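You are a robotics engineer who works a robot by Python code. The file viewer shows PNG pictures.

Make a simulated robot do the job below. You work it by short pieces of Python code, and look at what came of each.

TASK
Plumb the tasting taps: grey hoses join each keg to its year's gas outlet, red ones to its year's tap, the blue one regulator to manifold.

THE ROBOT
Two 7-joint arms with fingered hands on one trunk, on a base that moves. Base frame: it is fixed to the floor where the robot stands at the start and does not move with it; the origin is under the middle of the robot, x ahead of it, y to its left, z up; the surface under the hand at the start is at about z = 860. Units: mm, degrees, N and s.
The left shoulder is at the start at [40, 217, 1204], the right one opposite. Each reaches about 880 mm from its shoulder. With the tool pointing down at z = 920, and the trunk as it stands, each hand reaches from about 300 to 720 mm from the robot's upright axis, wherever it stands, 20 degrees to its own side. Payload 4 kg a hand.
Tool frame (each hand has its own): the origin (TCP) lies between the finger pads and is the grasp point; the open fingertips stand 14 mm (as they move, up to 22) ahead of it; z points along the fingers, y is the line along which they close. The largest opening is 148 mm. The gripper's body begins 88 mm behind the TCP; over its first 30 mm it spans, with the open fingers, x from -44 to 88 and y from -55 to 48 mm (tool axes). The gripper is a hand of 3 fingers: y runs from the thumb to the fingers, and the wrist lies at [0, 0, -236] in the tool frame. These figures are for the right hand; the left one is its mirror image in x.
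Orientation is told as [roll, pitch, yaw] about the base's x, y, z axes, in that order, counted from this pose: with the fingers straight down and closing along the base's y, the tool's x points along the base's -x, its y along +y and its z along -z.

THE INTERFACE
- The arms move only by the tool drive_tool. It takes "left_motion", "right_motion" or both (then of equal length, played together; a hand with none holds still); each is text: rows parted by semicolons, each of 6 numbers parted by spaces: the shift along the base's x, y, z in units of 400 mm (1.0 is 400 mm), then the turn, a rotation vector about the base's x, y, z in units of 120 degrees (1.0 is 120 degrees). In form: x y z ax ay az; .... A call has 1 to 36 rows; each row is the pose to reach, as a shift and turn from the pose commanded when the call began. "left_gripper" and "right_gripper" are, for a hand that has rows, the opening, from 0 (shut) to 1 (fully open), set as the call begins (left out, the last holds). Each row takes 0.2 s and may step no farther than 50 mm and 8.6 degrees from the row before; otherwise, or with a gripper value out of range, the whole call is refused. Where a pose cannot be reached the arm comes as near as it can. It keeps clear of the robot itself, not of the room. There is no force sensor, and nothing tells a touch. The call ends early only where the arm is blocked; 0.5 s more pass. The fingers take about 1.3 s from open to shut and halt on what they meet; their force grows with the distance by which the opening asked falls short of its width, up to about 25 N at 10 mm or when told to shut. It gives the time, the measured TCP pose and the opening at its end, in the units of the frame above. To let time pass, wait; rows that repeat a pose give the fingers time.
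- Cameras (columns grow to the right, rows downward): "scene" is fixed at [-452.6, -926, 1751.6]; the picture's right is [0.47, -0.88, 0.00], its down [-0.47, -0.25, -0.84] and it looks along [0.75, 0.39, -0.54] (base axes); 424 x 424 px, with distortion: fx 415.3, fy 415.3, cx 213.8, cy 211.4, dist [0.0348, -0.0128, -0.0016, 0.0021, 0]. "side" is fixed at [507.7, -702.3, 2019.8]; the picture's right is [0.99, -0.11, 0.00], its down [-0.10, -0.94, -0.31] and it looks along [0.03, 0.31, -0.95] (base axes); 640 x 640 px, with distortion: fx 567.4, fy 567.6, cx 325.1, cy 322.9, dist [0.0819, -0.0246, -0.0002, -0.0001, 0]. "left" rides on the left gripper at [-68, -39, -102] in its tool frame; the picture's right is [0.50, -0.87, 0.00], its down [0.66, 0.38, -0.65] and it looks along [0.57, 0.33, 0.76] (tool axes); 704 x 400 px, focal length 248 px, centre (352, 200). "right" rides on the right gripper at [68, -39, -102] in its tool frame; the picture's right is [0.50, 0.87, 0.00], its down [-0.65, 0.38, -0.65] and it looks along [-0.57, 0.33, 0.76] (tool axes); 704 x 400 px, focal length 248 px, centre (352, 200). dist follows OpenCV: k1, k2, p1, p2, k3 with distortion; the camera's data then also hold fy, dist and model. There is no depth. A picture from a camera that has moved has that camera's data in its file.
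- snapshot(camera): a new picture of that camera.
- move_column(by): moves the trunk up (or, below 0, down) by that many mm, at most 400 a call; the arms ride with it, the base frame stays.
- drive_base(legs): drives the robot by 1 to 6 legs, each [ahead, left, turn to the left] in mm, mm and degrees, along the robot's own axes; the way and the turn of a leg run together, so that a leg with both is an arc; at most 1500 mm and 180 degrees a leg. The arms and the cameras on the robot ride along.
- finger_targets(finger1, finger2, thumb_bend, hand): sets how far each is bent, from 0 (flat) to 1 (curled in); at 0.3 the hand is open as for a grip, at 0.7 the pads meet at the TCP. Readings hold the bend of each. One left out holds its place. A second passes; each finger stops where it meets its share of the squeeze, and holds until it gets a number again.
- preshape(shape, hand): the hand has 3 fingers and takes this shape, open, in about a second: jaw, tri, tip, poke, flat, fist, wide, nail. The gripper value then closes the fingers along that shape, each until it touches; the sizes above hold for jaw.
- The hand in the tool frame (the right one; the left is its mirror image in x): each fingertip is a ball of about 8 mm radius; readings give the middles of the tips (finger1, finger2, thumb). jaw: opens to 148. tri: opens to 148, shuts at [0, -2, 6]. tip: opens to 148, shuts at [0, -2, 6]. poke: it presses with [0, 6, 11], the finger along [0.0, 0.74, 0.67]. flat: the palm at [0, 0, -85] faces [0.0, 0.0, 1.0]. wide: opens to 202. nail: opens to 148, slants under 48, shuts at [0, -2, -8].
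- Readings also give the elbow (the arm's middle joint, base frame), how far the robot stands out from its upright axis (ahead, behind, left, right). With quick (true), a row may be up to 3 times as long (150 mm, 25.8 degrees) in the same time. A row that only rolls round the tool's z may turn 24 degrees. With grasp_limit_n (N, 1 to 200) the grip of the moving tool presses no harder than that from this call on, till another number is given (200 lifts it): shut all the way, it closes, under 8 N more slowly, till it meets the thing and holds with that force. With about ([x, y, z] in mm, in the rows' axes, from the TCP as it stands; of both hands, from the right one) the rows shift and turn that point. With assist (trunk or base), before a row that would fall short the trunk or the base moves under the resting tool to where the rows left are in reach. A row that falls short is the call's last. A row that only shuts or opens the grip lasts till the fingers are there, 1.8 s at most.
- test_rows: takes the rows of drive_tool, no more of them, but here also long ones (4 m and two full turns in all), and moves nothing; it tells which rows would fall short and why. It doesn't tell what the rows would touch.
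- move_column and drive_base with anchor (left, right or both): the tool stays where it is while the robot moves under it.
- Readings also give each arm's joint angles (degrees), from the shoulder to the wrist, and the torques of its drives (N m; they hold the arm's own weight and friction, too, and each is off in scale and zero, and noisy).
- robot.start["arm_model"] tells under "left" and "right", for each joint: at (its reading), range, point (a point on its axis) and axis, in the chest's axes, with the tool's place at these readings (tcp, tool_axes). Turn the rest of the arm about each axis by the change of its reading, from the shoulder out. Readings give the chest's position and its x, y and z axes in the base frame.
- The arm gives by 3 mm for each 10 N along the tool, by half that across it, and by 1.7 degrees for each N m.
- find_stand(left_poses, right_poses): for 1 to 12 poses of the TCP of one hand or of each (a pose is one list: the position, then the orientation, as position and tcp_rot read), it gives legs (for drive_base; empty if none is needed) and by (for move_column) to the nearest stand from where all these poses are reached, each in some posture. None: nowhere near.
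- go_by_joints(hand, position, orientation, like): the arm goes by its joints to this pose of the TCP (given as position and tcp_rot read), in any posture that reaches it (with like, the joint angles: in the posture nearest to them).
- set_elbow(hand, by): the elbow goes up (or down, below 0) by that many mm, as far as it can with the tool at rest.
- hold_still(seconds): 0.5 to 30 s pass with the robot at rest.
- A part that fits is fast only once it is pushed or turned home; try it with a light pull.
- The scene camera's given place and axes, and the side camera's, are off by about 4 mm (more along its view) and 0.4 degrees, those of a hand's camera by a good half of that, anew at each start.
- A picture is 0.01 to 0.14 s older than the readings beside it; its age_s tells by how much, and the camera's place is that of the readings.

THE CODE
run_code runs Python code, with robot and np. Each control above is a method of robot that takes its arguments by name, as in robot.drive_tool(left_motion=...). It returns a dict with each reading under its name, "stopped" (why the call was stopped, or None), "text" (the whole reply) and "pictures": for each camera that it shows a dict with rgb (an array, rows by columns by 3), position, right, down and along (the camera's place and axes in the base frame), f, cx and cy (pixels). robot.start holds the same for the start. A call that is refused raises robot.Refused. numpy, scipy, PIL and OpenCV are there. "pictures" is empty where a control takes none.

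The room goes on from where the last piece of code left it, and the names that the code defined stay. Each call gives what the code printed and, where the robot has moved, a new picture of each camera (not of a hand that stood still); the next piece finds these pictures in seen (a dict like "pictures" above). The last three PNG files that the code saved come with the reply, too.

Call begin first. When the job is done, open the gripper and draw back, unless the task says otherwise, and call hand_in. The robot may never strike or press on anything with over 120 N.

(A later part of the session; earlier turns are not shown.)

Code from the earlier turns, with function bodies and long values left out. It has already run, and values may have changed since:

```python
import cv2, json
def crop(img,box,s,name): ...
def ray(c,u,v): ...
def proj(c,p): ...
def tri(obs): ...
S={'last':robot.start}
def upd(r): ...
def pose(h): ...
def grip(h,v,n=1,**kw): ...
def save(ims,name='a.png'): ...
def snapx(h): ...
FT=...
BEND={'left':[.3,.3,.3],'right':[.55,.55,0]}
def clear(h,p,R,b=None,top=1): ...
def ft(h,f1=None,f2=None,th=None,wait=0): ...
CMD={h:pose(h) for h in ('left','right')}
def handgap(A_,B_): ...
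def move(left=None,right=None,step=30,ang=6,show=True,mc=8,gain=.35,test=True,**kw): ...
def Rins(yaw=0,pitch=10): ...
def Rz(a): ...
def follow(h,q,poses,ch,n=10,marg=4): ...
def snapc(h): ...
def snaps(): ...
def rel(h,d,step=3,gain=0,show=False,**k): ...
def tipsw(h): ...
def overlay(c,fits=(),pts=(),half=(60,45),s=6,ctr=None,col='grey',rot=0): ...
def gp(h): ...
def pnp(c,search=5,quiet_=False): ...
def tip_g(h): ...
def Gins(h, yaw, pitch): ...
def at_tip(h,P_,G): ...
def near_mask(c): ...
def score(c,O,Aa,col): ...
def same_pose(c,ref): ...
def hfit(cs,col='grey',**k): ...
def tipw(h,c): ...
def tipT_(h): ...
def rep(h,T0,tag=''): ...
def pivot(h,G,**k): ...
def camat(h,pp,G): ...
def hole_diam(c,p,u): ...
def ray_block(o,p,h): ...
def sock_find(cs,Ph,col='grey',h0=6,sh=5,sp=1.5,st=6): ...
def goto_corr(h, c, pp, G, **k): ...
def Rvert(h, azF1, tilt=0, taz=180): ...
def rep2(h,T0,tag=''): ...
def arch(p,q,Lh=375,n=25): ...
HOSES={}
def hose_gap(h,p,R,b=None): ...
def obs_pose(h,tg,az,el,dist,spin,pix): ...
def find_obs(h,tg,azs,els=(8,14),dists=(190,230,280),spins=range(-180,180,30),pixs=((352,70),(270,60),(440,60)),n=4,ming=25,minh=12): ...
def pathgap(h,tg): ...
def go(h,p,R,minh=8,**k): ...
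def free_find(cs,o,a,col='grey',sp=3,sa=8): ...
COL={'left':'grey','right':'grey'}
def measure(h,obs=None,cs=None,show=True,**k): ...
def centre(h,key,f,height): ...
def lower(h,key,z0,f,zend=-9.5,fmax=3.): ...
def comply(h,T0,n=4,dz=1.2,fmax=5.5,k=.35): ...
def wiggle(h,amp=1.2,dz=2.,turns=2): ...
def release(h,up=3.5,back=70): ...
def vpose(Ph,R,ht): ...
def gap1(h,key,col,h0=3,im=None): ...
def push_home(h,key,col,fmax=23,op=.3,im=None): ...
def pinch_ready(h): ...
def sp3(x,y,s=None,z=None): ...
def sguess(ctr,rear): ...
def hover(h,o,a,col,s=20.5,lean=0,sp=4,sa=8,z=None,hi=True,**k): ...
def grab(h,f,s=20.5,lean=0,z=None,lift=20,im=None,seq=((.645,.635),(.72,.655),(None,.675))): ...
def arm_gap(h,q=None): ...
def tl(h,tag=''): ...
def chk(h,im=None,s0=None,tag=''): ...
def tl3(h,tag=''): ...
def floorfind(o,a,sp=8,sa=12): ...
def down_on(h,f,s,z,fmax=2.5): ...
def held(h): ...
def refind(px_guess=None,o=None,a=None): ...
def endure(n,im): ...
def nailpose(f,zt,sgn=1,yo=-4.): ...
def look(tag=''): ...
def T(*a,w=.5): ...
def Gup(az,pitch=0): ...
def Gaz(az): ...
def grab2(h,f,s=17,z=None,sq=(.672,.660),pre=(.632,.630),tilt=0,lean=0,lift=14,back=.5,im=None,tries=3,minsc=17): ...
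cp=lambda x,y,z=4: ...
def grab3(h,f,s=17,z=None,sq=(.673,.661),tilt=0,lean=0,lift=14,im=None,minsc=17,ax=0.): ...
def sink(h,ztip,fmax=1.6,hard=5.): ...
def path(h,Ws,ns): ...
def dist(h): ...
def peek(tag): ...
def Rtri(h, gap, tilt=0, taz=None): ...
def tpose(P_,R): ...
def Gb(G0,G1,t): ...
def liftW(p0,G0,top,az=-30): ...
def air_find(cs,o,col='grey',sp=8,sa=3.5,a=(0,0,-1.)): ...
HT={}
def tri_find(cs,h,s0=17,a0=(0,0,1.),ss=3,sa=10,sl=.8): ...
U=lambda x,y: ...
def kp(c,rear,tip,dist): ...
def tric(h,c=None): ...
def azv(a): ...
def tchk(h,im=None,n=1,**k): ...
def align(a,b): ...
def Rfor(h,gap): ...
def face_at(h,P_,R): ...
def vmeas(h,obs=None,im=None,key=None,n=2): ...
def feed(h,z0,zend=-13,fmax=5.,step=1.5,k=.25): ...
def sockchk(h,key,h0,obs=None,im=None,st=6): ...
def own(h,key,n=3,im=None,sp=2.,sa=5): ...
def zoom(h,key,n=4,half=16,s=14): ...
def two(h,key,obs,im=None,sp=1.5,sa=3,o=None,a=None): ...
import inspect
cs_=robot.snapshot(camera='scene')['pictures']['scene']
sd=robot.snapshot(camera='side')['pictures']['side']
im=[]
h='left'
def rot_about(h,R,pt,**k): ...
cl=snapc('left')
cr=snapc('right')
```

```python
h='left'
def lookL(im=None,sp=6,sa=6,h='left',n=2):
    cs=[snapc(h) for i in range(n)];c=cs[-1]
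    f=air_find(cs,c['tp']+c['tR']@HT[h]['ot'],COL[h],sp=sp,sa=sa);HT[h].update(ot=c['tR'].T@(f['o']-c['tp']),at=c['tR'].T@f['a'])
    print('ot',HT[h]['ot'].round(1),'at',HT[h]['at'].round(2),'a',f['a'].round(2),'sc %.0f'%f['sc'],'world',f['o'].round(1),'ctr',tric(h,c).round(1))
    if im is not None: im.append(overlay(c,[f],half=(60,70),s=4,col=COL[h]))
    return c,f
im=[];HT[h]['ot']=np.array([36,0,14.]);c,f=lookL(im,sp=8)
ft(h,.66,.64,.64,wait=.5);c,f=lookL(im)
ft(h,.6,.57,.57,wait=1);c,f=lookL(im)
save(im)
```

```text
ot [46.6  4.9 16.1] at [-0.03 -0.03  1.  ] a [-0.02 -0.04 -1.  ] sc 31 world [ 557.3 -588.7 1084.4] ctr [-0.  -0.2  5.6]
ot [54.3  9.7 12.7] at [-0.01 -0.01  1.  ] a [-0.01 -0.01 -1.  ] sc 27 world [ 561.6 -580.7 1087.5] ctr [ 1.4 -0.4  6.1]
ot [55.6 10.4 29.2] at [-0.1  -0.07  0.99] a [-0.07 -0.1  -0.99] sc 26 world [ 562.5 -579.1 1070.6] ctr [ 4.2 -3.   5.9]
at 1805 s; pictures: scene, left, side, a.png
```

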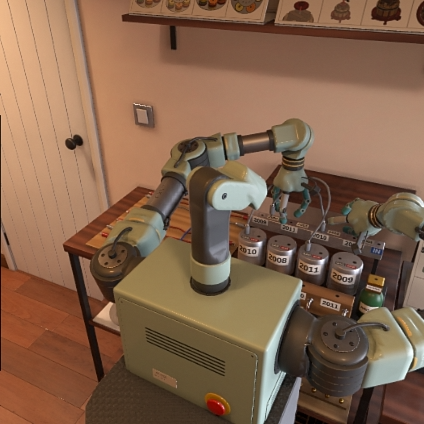

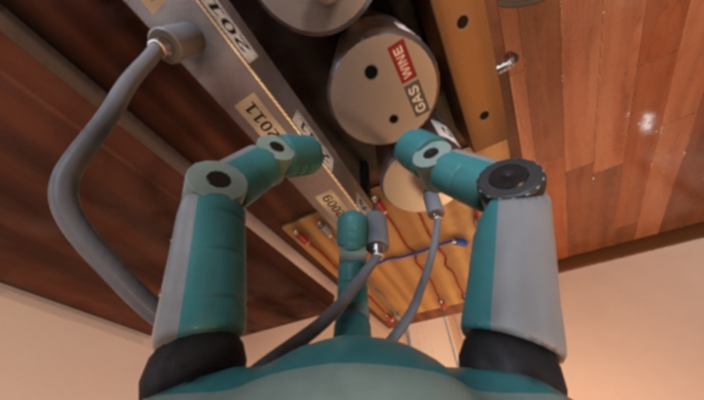

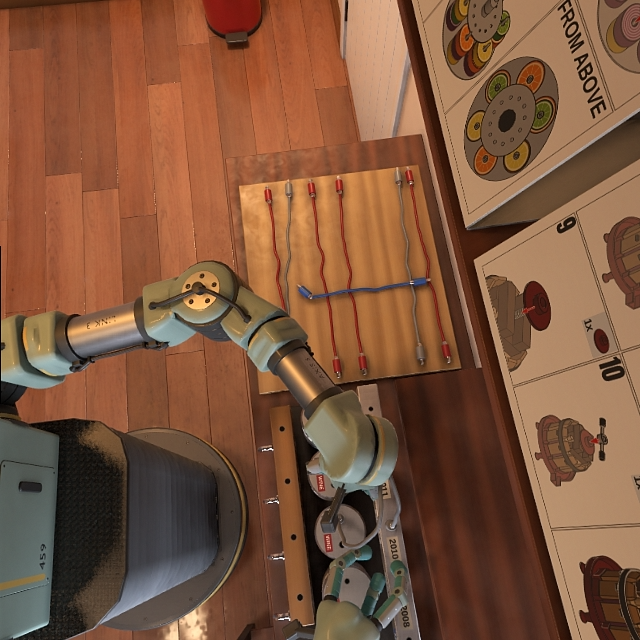

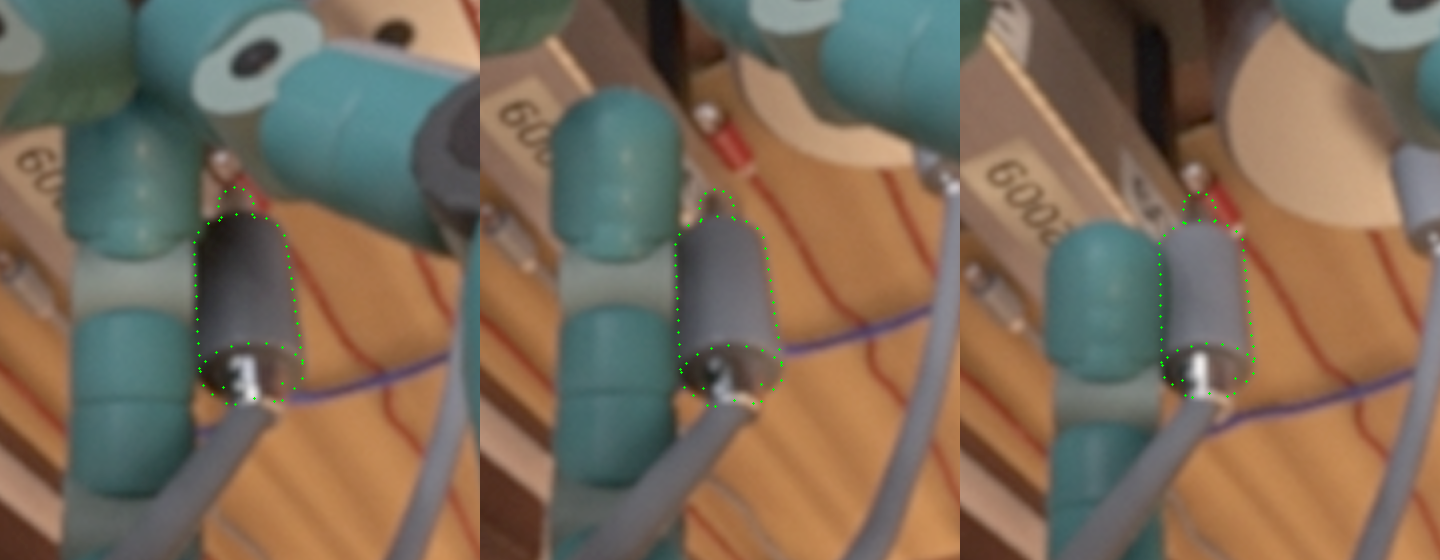

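```python
ft('left',.71,.71,.70,wait=.5)
cs_=snapx('scene') if 'snapx' in globals() else None
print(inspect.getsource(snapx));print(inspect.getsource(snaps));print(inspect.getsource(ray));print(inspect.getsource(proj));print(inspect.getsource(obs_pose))
sd=snaps();cr=snapc('right');cl=snapc('left')
crop(sd['rgb'],(290,410,450,600),5,'a.png');crop(cs_['rgb'],(250,140,390,280),6,'b.png');crop(cr['rgb'],(300,0,704,400),2.5,'c.png')
print(pose('right'),S['last']['right_joint angles'])
```

```text
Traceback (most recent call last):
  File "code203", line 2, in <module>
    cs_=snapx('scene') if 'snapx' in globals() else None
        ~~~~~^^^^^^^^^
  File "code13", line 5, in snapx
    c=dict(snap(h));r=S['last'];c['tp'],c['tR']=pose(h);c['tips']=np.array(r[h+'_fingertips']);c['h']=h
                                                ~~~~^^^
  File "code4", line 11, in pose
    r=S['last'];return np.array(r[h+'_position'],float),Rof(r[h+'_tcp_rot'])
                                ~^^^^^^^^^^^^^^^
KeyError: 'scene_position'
at 1808 s; pictures: scene, left, side
```

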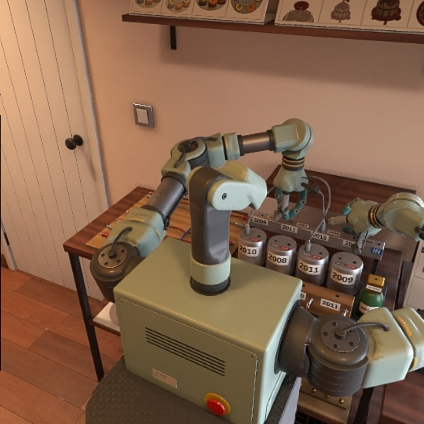

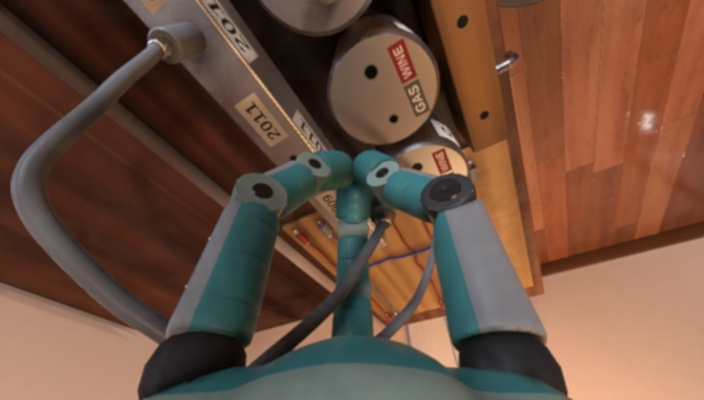

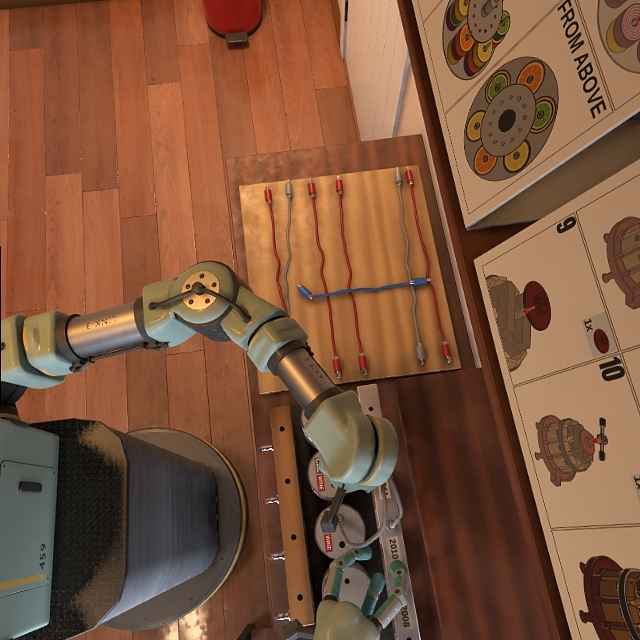

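```python
sd=snaps();cr=pnp(snapc('right'));cl=pnp(snapc('left'))
crop(sd['rgb'],(290,410,450,600),5,'a.png');crop(cl['rgb'],(280,120,460,380),4,'b.png');crop(cr['rgb'],(400,0,704,260),4,'c.png')
print(pose('right'),S['last']['right_joint angles'])
```

```text
pnp {'M1': 0.1, 'M2': 0.1, 'M4': 0.0, 'M5': 0.0} shift [ 0.25 -0.86  0.49]
pnp {'T1': 0.0, 'T2': 0.0, 'G2': 0.0, 'W2': 0.0} shift [ 0.03 -0.05 -0.47]
(array([ 577.1, -786.6, 1105.3]), array([[-0.84,  0.09,  0.54],
       [ 0.46,  0.65,  0.6 ],
       [-0.3 ,  0.76, -0.58]])) [98.3, 51.8, -92.0, 111.7, 92.6, -46.0, 9.8]
at 1812 s; pictures: a.png, b.png, c.png
```

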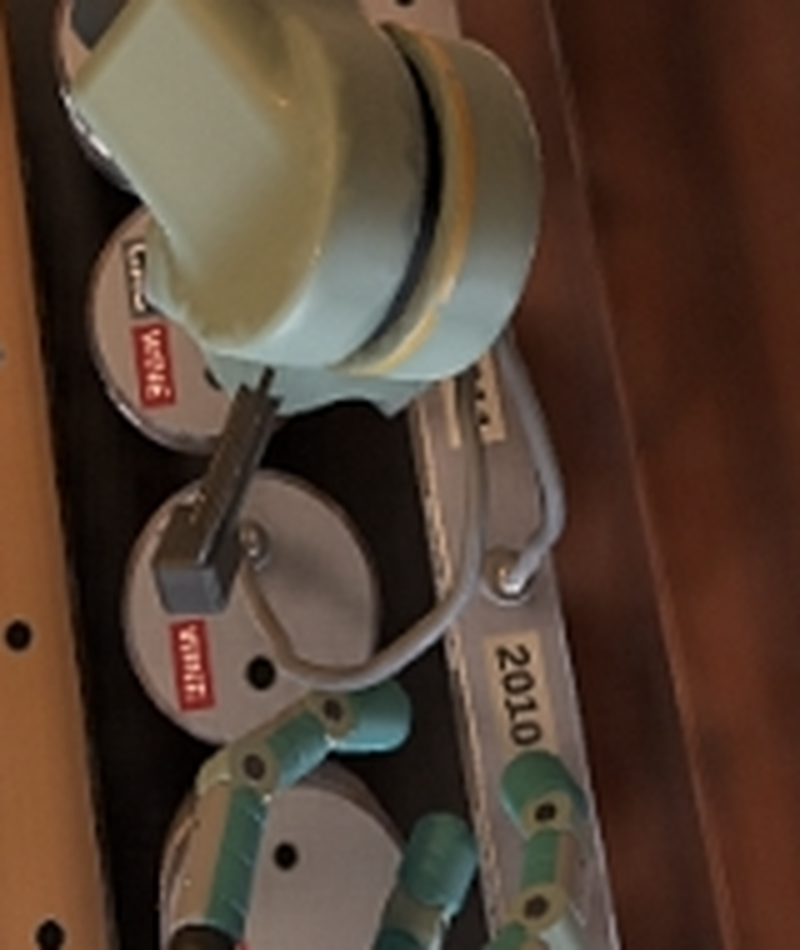

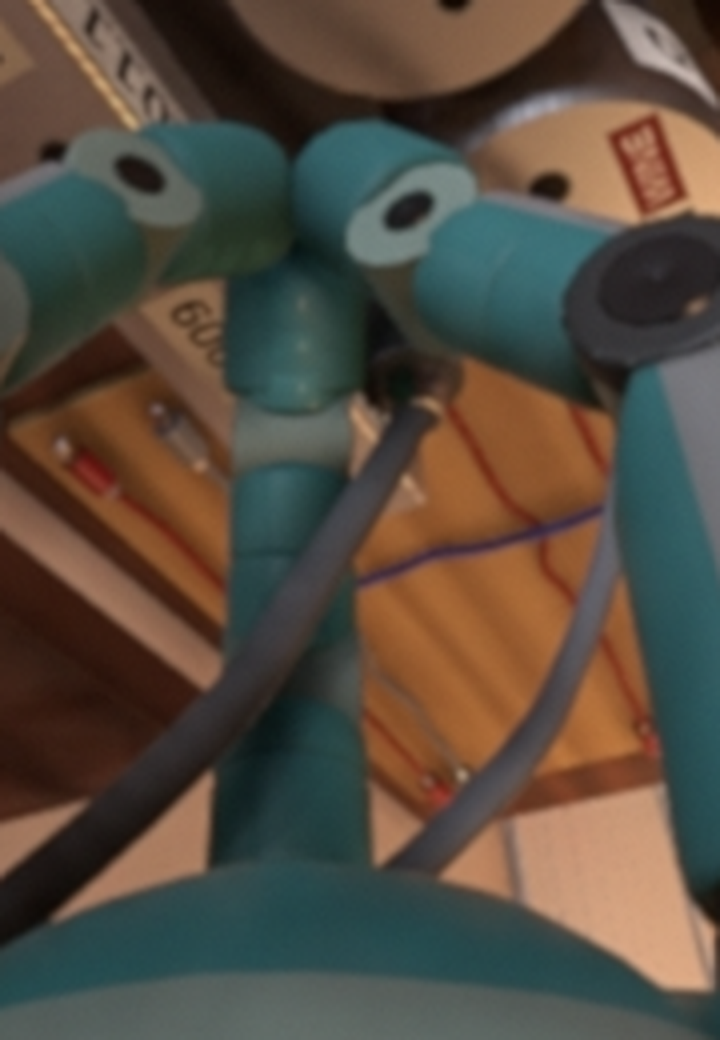

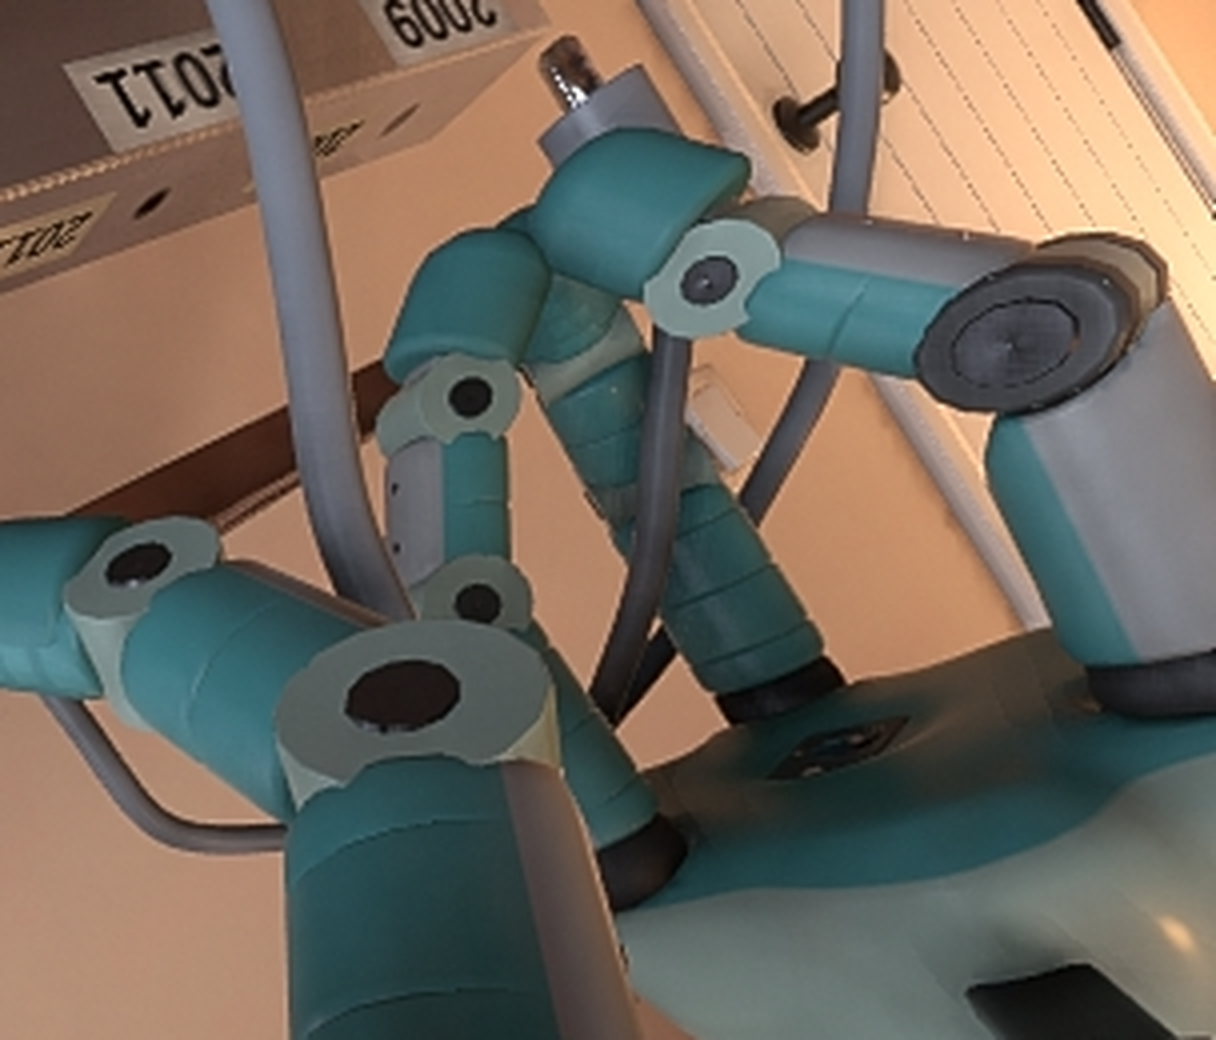

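```python
h='left'
o_,d_=ray(cl,386.2,221.2);o2,d2=ray(cr,538.8,10)
# plug hangs upright: top on the left ray, tip 46.7 below on the right ray
A_=np.c_[d_,-d2];t=np.linalg.lstsq(A_,o2-o_+[0,0,46.7],rcond=None)[0];top=o_+t[0]*d_;print(top,o2+t[1]*d2,cl['tR'].T@(top-cl['tp']),tipsw(h))
ft(h,.62,.59,.59,wait=.5);c1=snapc(h);ft(h,.71,.71,.70,wait=.5)
cr=pnp(snapc('right'));cl=pnp(snapc('left'))
save([cv2.resize(x['rgb'][100:400,260:460],None,fx=2.5,fy=2.5,interpolation=cv2.INTER_CUBIC) for x in (c1,cl)]+[cv2.resize(cr['rgb'][0:300,450:680],None,fx=2.5,fy=2.5,interpolation=cv2.INTER_CUBIC)])
```

```text
[ 545.63 -608.78 1108.17] [ 546.24 -609.   1061.44] [26.63 -7.48 -8.74] [[ 558.05 -641.67 1093.8 ]
 [ 558.16 -626.46 1095.63]
 [ 544.51 -634.19 1092.87]]
pnp {'M1': 0.1, 'M2': 0.1, 'M4': 0.1, 'M5': 0.1} shift [ 0.15 -0.86  0.52]
pnp {'T1': 0.0, 'T2': 0.0, 'G2': 0.1, 'W2': 0.0} shift [ 0.03 -0.12 -0.38]
at 1816 s; pictures: scene, side, a.png
```

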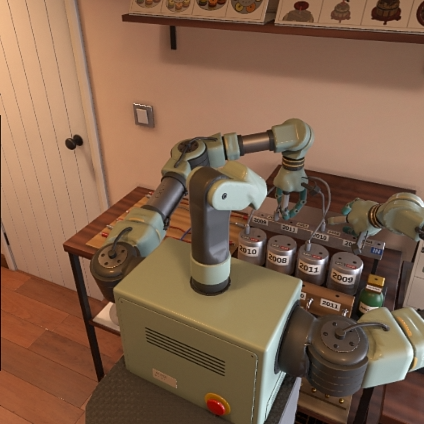

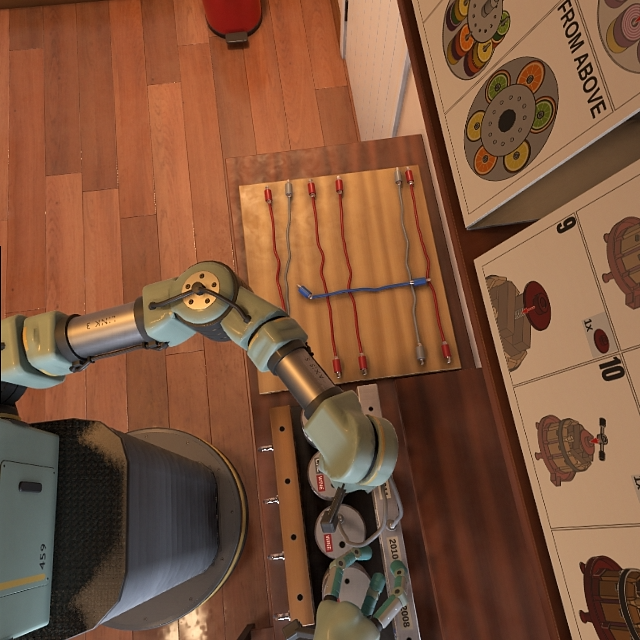

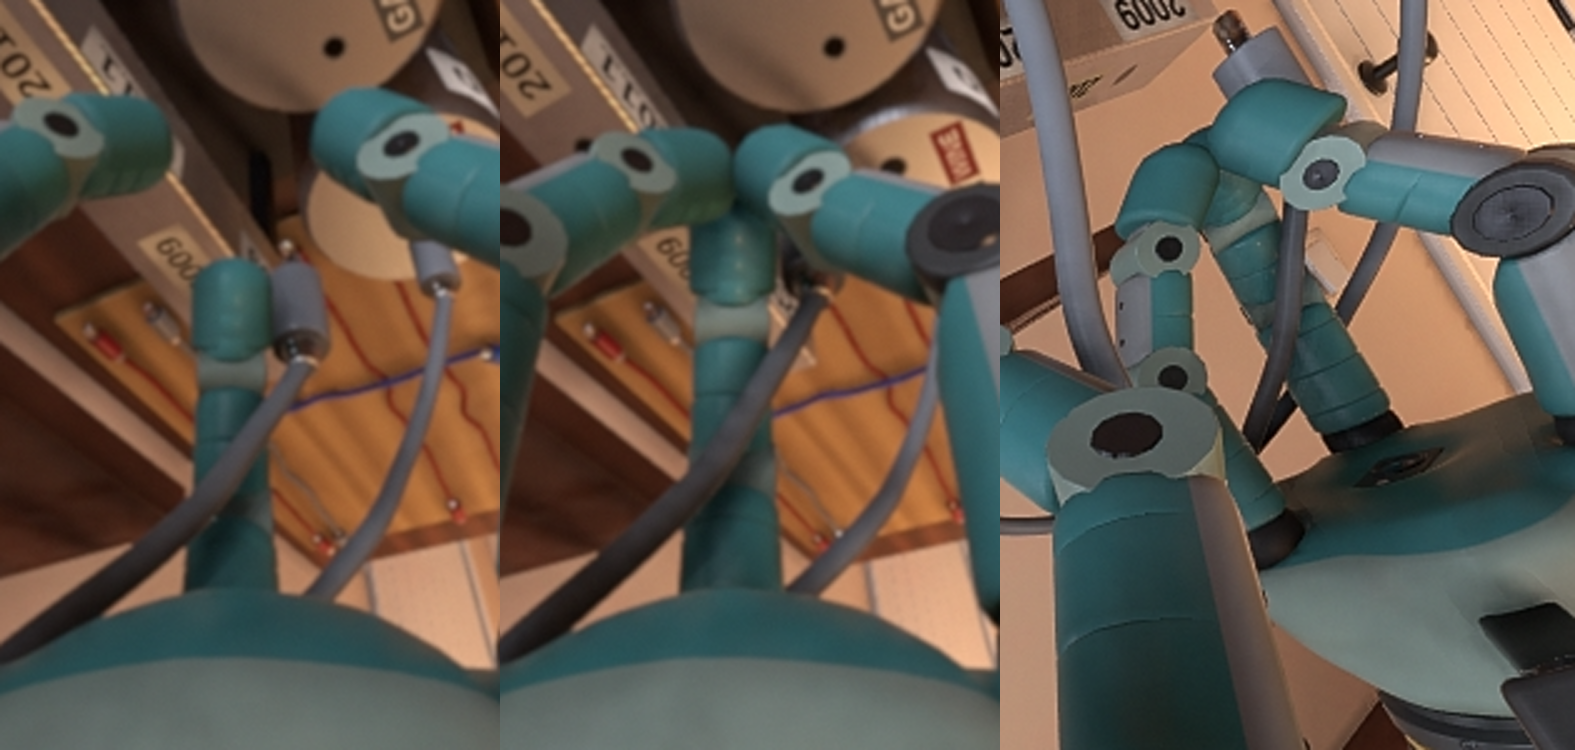

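```python
sd=snaps();cr=pnp(snapc('right'),quiet_=True)
def dens(P_,n=12):
    P_=np.array(P_,float);t=np.r_[0,np.cumsum(np.linalg.norm(np.diff(P_,axis=0),axis=1))]
    from scipy.interpolate import interp1d
    return interp1d(t,P_,axis=0,kind='quadratic' if len(P_)>2 else 'linear')(np.linspace(0,t[-1],n*len(P_)))
def curve3(c1,P1,c2,P2_):
    D=dens(P2_);out=[]
    for u,v in P1:
        rs=[tri([(c1,u,v),(c2,*q)]) for q in D];i=int(np.argmin([r[1].sum() for r in rs]));out.append((rs[i][0],rs[i][1].sum(),i))
    return out
save([cv2.resize(sd['rgb'][450:580,310:420],None,fx=7,fy=7,interpolation=cv2.INTER_CUBIC),cv2.resize(cr['rgb'][0:300,380:680],None,fx=3,fy=3,interpolation=cv2.INTER_CUBIC)])
Ps=np.array([(255,550),(255,590),(290,660),(340,680),(400,650),(450,610),(475,550),(478,450),(470,370)])/5+[290,410]
Pr=np.array([(240,0),(285,150),(315,300),(335,450),(365,580)])/4+[400,0]
for x in curve3(cr,Pr,sd,Ps): print(x)
print(tipsw('right'))
```

```text
(array([ 530.93, -714.51, 1056.66]), np.float64(1.4862697185859153), 0)
(array([ 530.  , -722.02, 1075.7 ]), np.float64(0.2939712220996301), 5)
(array([ 530.16, -731.67, 1092.88]), np.float64(0.20232157984622007), 12)
(array([ 532.22, -738.32, 1108.04]), np.float64(0.09659201876040857), 17)
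(array([ 534.23, -741.65, 1121.67]), np.float64(0.6026528732072296), 20)
[[ 563.37 -763.3  1104.38]
 [ 600.62 -784.98 1120.05]
 [ 577.46 -799.67 1082.33]]
at 1818 s; pictures: a.png
```

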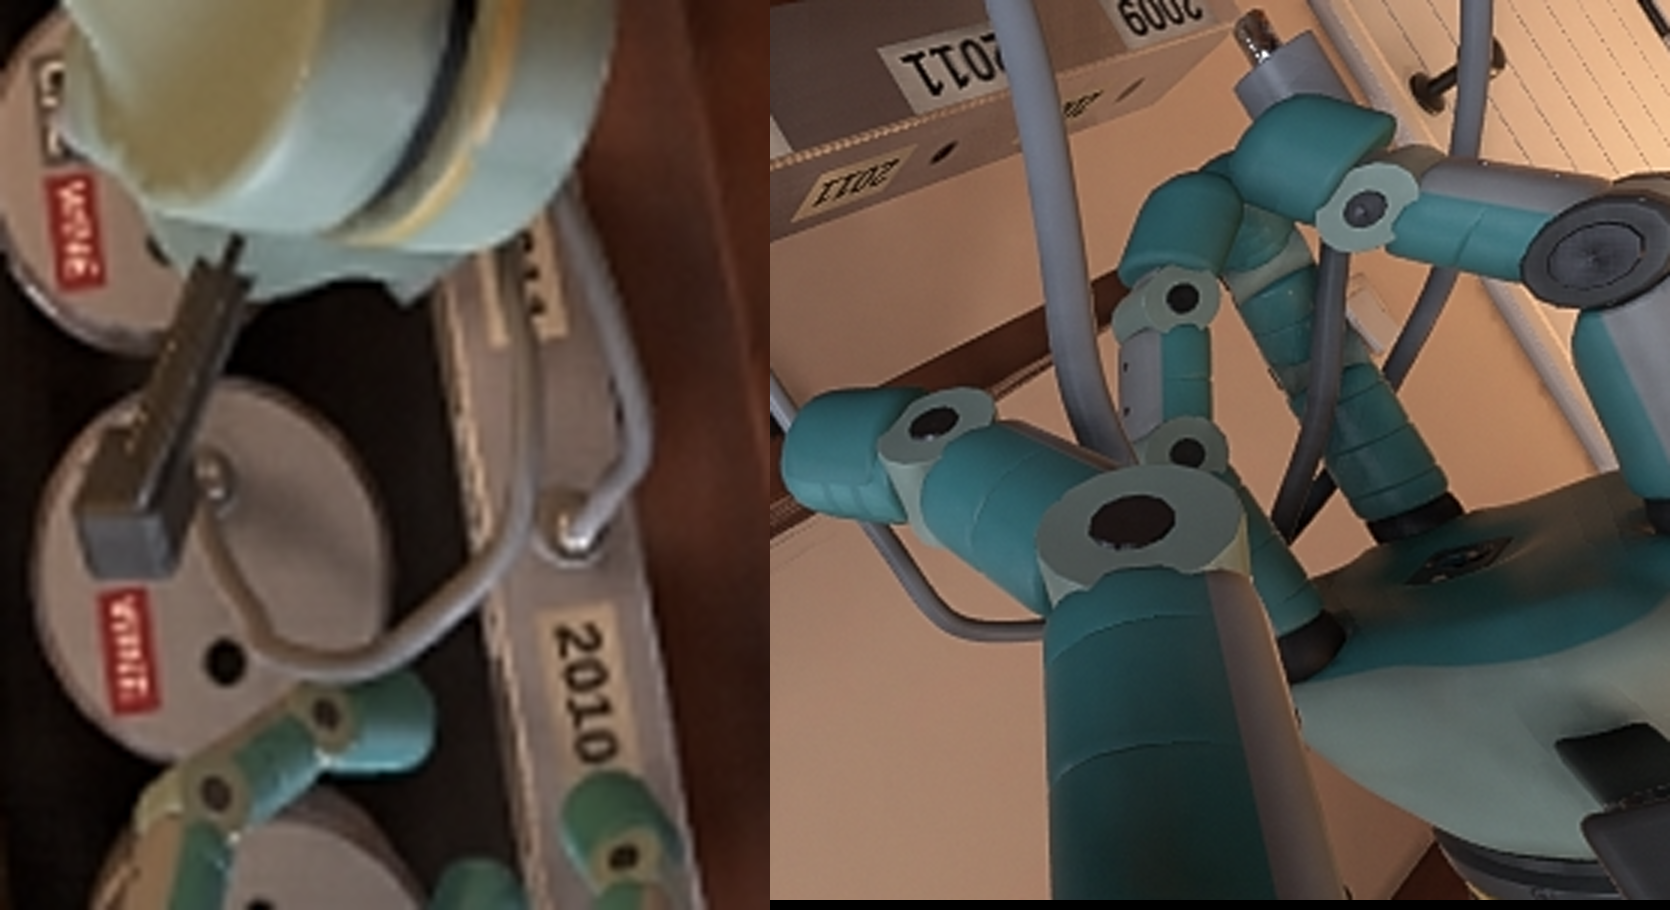

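```python
h='left';im=[]
def lr(s=2.):
    cl=snapc('left');cr=snapc('right')
    return [cv2.resize(cl['rgb'][100:400,280:440],None,fx=s,fy=s,interpolation=cv2.INTER_CUBIC),cv2.resize(cr['rgb'][0:300,480:640],None,fx=s,fy=s,interpolation=cv2.INTER_CUBIC)]
rel(h,[0,0,10],step=4)
ft(h,.48,.71,.70,wait=.5);im+=lr();ft(h,.71,wait=.5)
ft(h,.48,wait=.5);ft(h,.71,wait=.5);im+=lr()
save(im)
```

```text
at 1827 s; pictures: scene, left, side, a.png
```

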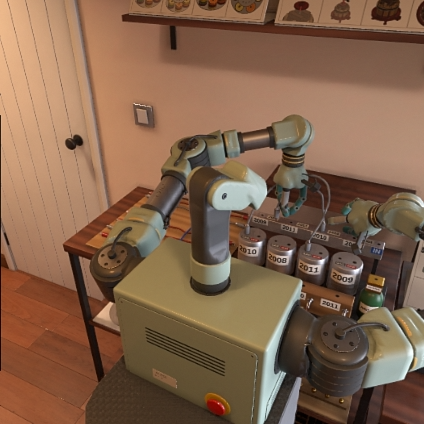

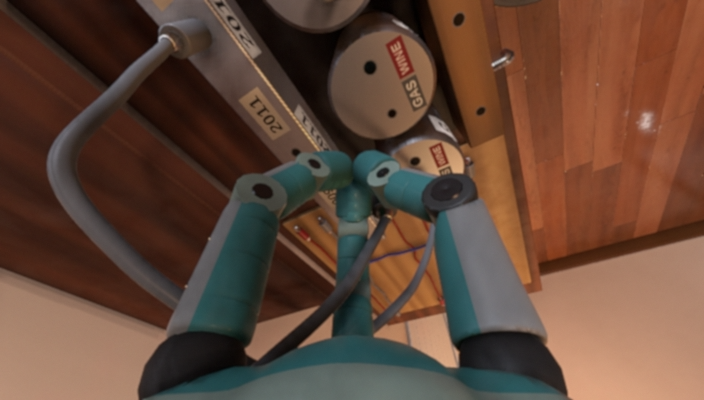

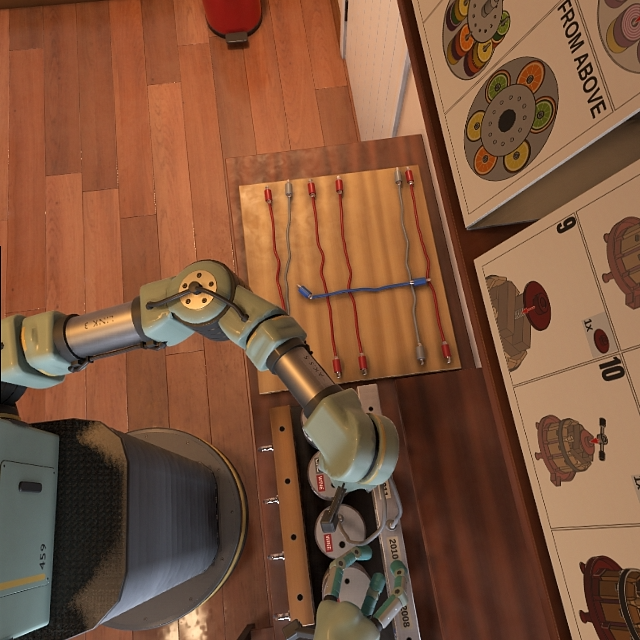

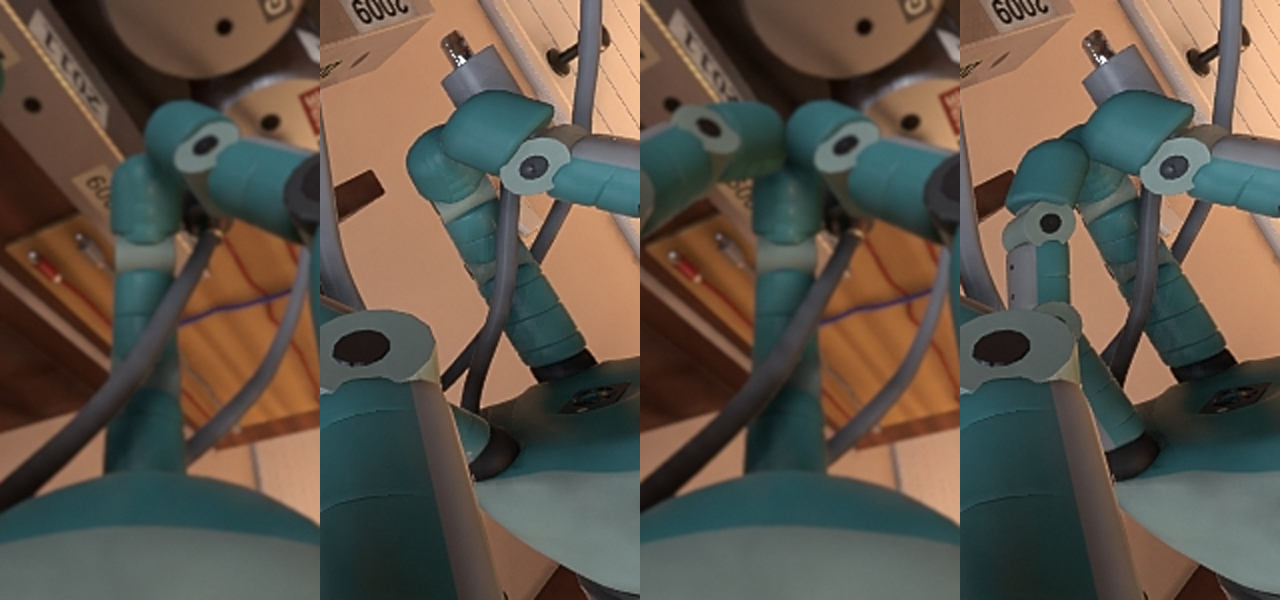

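```python
h='right';BEND[h]=[.53]*3
q0=S['last']['right_joint angles']
for yaw in (30,45,60):
  for th in (-90,90,-30,30,150,-150):
    R=Rins(yaw,10)@Rz(th);hp=np.array([533,-740,1115.]);p=hp+R[:,2]*22
    W=[(p-R[:,2]*70,R),(p,R),(p+[-43,-5,50],R),(p+[-63,-20,115],R)]
    q1,e1=follow(h,q0,W[:2],None,n=6);q,e=follow(h,q1,W[2:],None,n=4)
    print(yaw,th,round(e1,1),round(e,1),np.round(q1),np.round(q),clear(h,*W[1]),round(handgap(CMD['left'],W[1])),round(handgap(CMD['left'],W[2])))
for gap in (-90,-60,-30):
    R=Rtri('left',gap,18);q,e=follow('left',S['last']['left_joint angles'],[tpose([470,-690,1115],R)],None);print(gap,e,np.round(q))
print(S['last']['left_joint angles'])
```

```text
30 -90 22.3 17.6 [ 52.  37. -51. 132.  36. -75. 160.] [  66.   35.  -36.  140.   72. -100.  168.] (35.9, 'plugM3', 'f2_2') 31 20
30 90 22.3 17.6 [ 83.  45. -91. 132.  22. -68.  14.] [103.  51. -86. 140.  51. -70.   9.] (13.6, 'plugG3', 'f1_1') 20 -6
30 -30 22.8 52.4 [  30.  -19.    6.  132.   56. -110.  161.] [  41.  -19.   11.  140.   69. -123.  168.] (13.6, 'plugG3', 'f2_1') 20 -6
30 30 22.3 17.6 [  94.   44. -105.  132.   17.  -68.  -34.] [ 115.   50. -101.  140.   45.  -64.  -43.] (35.9, 'plugM3', 'f1_2') 31 20
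30 150 22.3 17.6 [ 72.  44. -78. 132.  26. -69.  63.] [ 93.  50. -73. 140.  56. -76.  63.] (35.9, 'plugM3', 'f3_2') 31 20
30 -150 22.3 17.6 [ 62.  42. -64. 132.  31. -71. 112.] [ 83.  47. -61. 140.  61. -82. 118.] (13.6, 'plugG3', 'f3_1') 20 -6
45 -90 0.1 0.0 [ 56.  45. -55. 126.  46. -47. 142.] [ 73.  51. -51. 138.  65. -62. 155.] (33.4, 'plugM3', 'f2_2') 40 12
45 90 0.0 0.0 [ 78.  51. -84. 126.  23. -37. -10.] [ 99.  58. -84. 138.  48. -46.  -9.] (14.6, 'plugG3', 'f1_1') 23 1
45 -30 0.3 0.0 [ 109.   45. -126.  126.  147.   39.   81.] [ 141.   47. -139.  138.  160.   36.   89.] (14.6, 'plugG3', 'f2_1') 23 1
45 30 0.0 0.0 [ 89.  51. -98. 126.  11. -35. -54.] [ 113.   57. -102.  138.   36.  -40.  -57.] (33.4, 'plugM3', 'f1_2') 40 12
45 150 0.0 0.0 [ 69.  49. -72. 126.  33. -40.  37.] [ 87.  56. -69. 138.  56. -52.  43.] (33.4, 'plugM3', 'f3_2') 40 12
45 -150 0.1 0.0 [ 61.  47. -62. 126.  41. -43.  88.] [ 79.  54. -58. 138.  61. -58.  98.] (14.6, 'plugG3', 'f3_1') 23 1
60 -90 0.1 0.0 [  99.   51. -111.  115.  125.    8.   50.] [ 130.   55. -127.  128.  141.    7.   52.] (33.8, 'plugM3', 'f2_2') 33 5
60 90 0.1 0.0 [ 87.  53. -94. 115.  49.  -7. -50.] [ 109.   60. -100.  128.   69.  -14.  -49.] (17.3, 'plugG3', 'f1_1') 26 8
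60 -30 0.0 0.0 [  94.   52. -105.  115.  155.    5.   80.] [ 128.   56. -124.  128.  160.    6.   93.] (17.3, 'plugG3', 'f2_1') 26 8
60 30 0.0 0.0 [  91.   52. -100.  115.   14.   -5.  -75.] [ 122.   58. -117.  128.   28.   -6.  -70.] (33.8, 'plugM3', 'f1_2') 33 5
60 150 0.2 0.0 [ 74.  52. -76. 115.  76. -17. -16.] [ 85.  59. -69. 128.  84. -31.   0.] (33.8, 'plugM3', 'f3_2') 33 5
60 -150 0.1 0.0 [ 76.  52. -79. 115.  74. -15.  46.] [ 88.  59. -72. 128.  83. -29.  60.] (17.3, 'plugG3', 'f3_1') 26 8
-90 0.009914402511186107 [  87.   13.  -57.   92.  141. -133.   38.]
-60 0.00955700458295968 [  92.   16.  -65.  100.  131. -122.   66.]
-30 0.009603767151657828 [ 101.   15.  -77.  103.  127. -115.   97.]
[105.7, 10.3, -88.7, 67.7, 145.3, -123.3, 102.9]
at 1827 s; pictures: none, as the robot has not moved
```

```python
h='right'
HOSES['B']=dens([(528,-712,1042),(530,-722,1076),(534,-741,1122),(555,-735,1165),(585,-700,1185),(590,-660,1185)],5)
BEND[h]=[.6]*3
p,R_=CMD[h];go(h,p+[-20,-60,40],None)
R=Rins(48,10)@Rz(30);hp=np.array([533,-739,1112.]);pc=hp+R[:,2]*22
go(h,pc-R[:,2]*110+[20,-10,20],Rins(48,10)@Rz(105));grip(h,.45);BEND[h]=[.527]*3
go(h,pc-R[:,2]*70,R)
c=pnp(snapc(h));save(overlay(c,pts=[hp]+list(HOSES['B'][::3]),half=(200,150),s=3,ctr=(352,150)))
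```

```text
pnp {'T1': 0.0, 'W1': 0.0, 'M1': 0.0, 'M2': 0.1, 'G4': 0.1} shift [-2.43 -1.11 -0.63]
at 1834 s; pictures: scene, right, side, a.png
```

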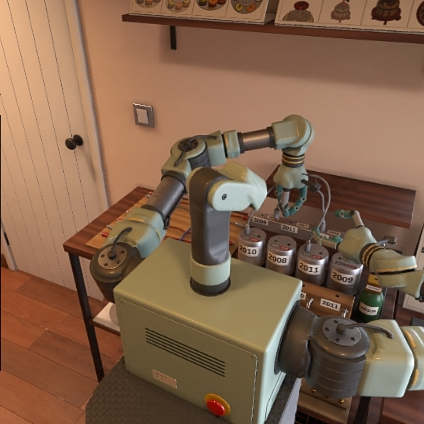

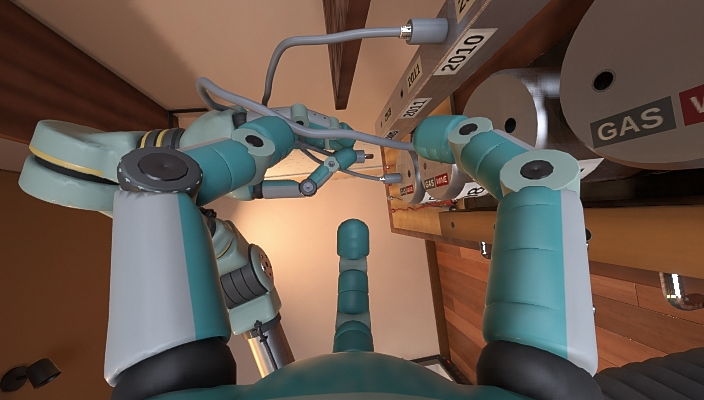

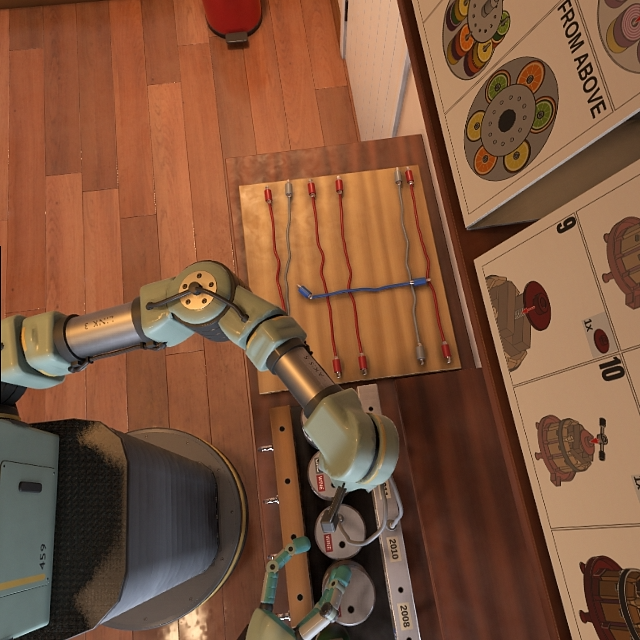

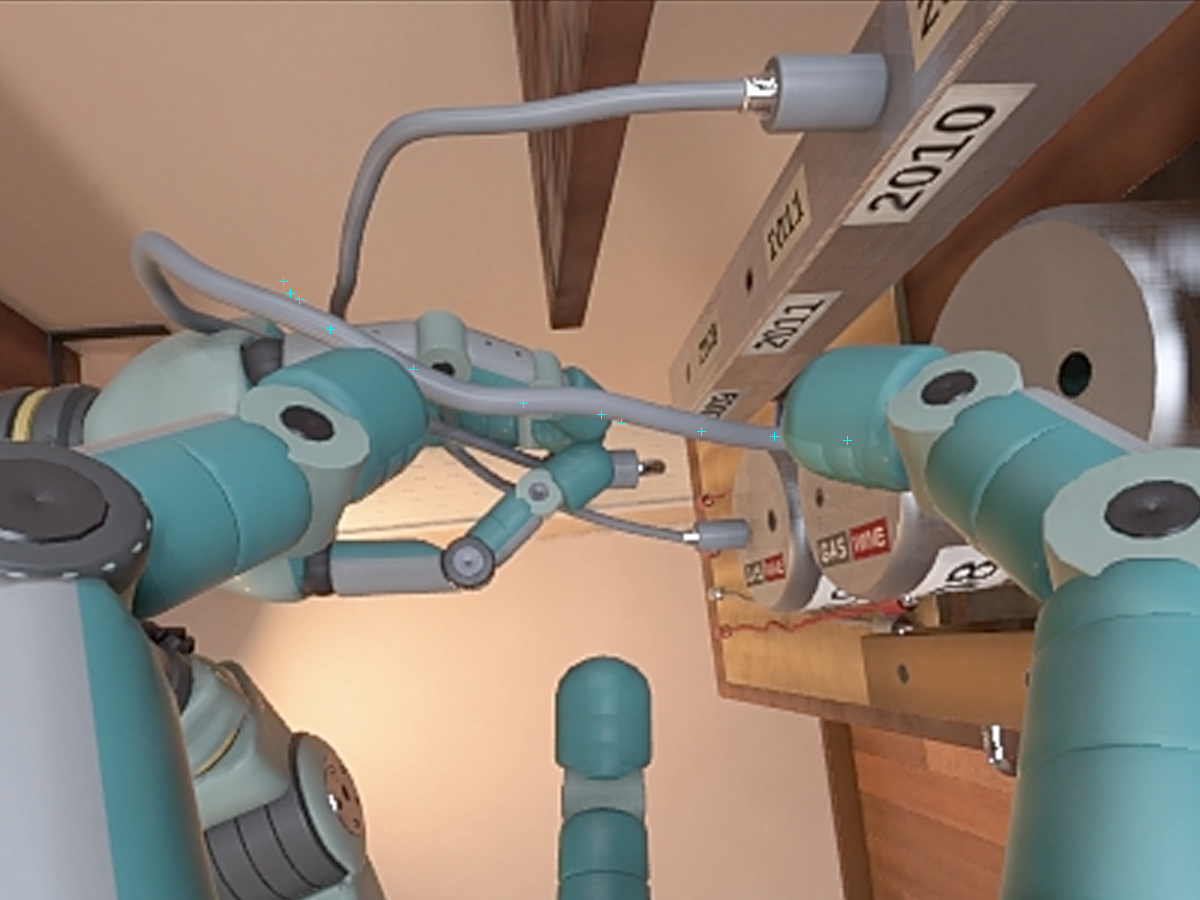

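```python
h='right';side_=np.array([np.sin(np.radians(48)),-np.cos(np.radians(48)),0])
HB=HOSES.pop('B')
go(h,pc+side_*10+R[:,2]*4,R,step=12)
c0=snapc(h);ft(h,.71,.71,.70,wait=.3);c=snapc(h);print(S['last'][h+'_fingertips'])
save([c0['rgb'][:,100:600],c['rgb'][:,100:600]])
```

```text
Traceback (most recent call last):
  File "code210", line 4, in <module>
    c0=snapc(h);ft(h,.71,.71,.70,wait=.3);c=snapc(h);print(S['last'][h+'_fingertips'])
                ~~^^^^^^^^^^^^^^^^^^^^^^^
  File "code16", line 54, in ft
    if wait: r=upd(robot.hold_still(seconds=wait))
                   ~~~~~~~~~~~~~~~~^^^^^^^^^^^^^^
Refused: 0.3 is not a number from 0.5 to 30
at 1840 s; pictures: scene, right, side
```

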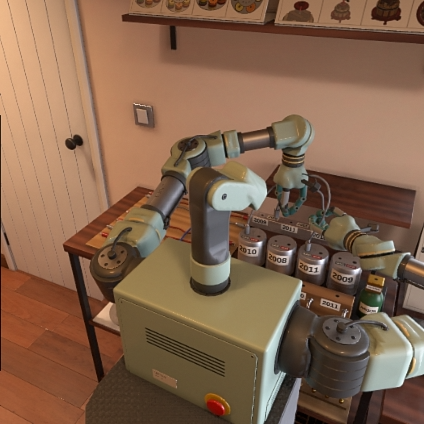

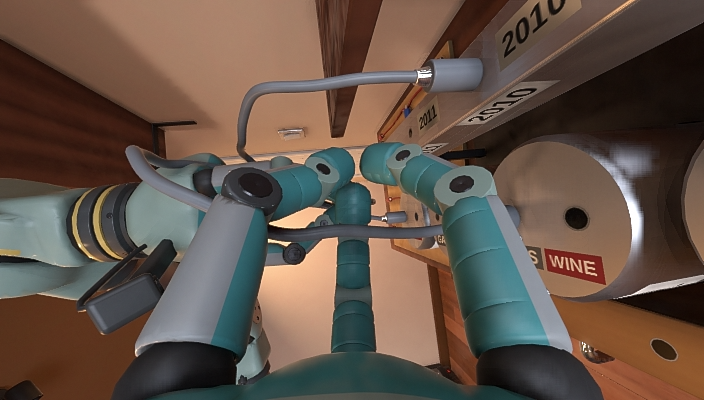

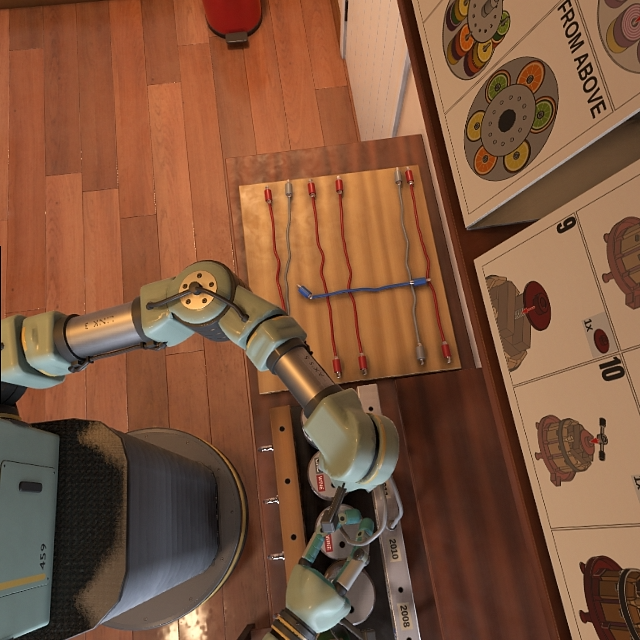

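```python
HA=HOSES.pop('A')
pl=tipsw('left').mean(0);pr,Rr=CMD['right']
move(left=tpose(pl+[-20,10,5],Rtri('left',-40,0)),right=(pr+[-5,-15,25],Rr),step=8,ang=4,show=False)
move(left=tpose(pl+[-35,10,15],Rtri('left',-80,8)),right=(pr+[-10,-25,70],Rr),step=8,ang=4,show=False)
print(handgap(CMD['left'],CMD['right']),tipsw('left').mean(0),tipsw('right').mean(0))
```

```text
85.52827487397657 [ 518.29 -622.16 1121.02] [ 550.71 -747.18 1172.91]
at 1845 s; pictures: scene, right, left, side
```

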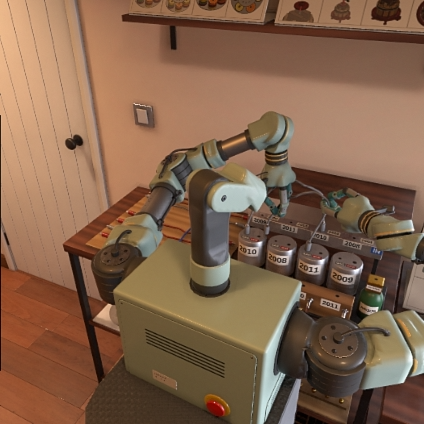

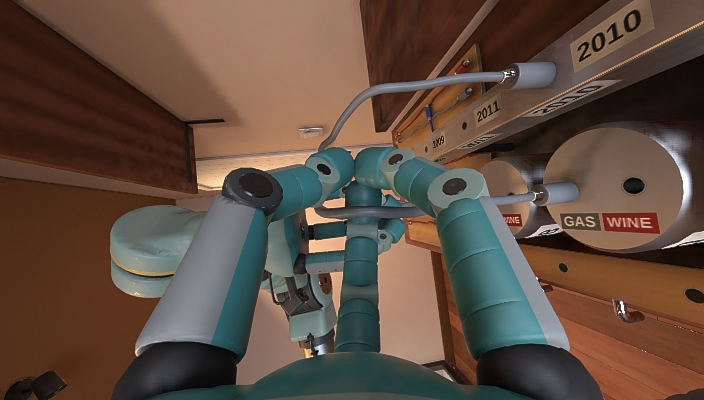

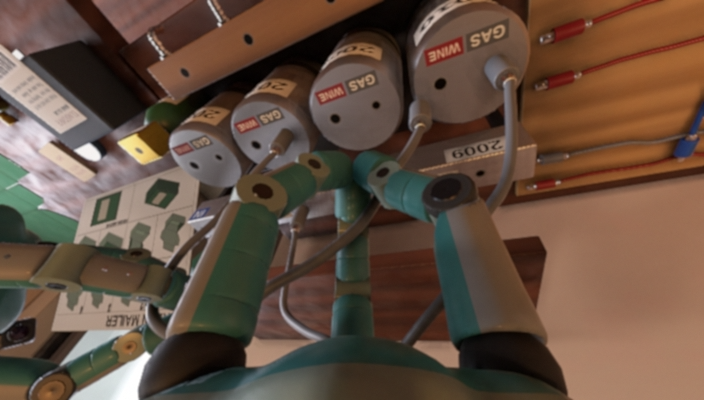

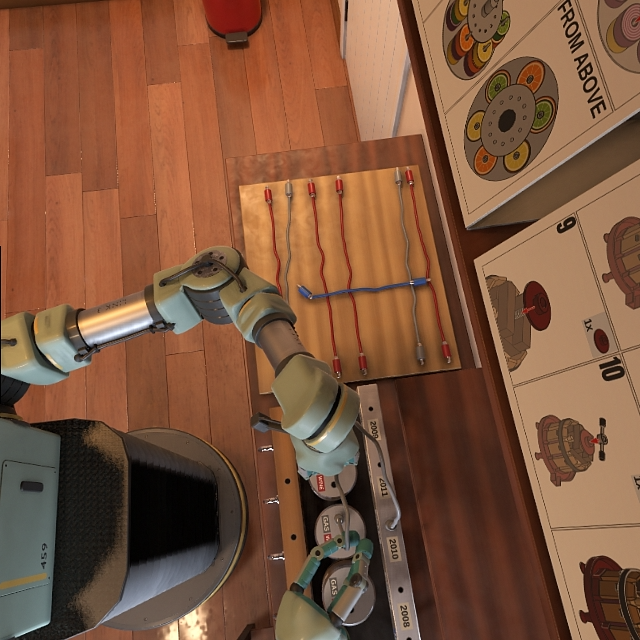

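```python
h='left';im=[]
def lz(h='left',s=4.,box=(100,280,300,440)):
    cl=snapc(h);x=cl['rgb'][box[0]:box[1],box[2]:box[3]];x=(255*(x/255.)**.7).astype(np.uint8);print(np.round(cl['tips']).astype(int).tolist())
    return cv2.resize(x,None,fx=s,fy=s,interpolation=cv2.INTER_CUBIC)
rel(h,[-10,0,10],step=4)
im.append(lz());ft(h,.70,.662,.658,wait=.7);im.append(lz())
save(im)
```

```text
[[-6, 4, 6], [7, 4, 5], [0, -9, 6]]
[[-6, 4, 6], [12, 7, 6], [0, -17, 6]]
at 1851 s; pictures: scene, left, side, a.png
```

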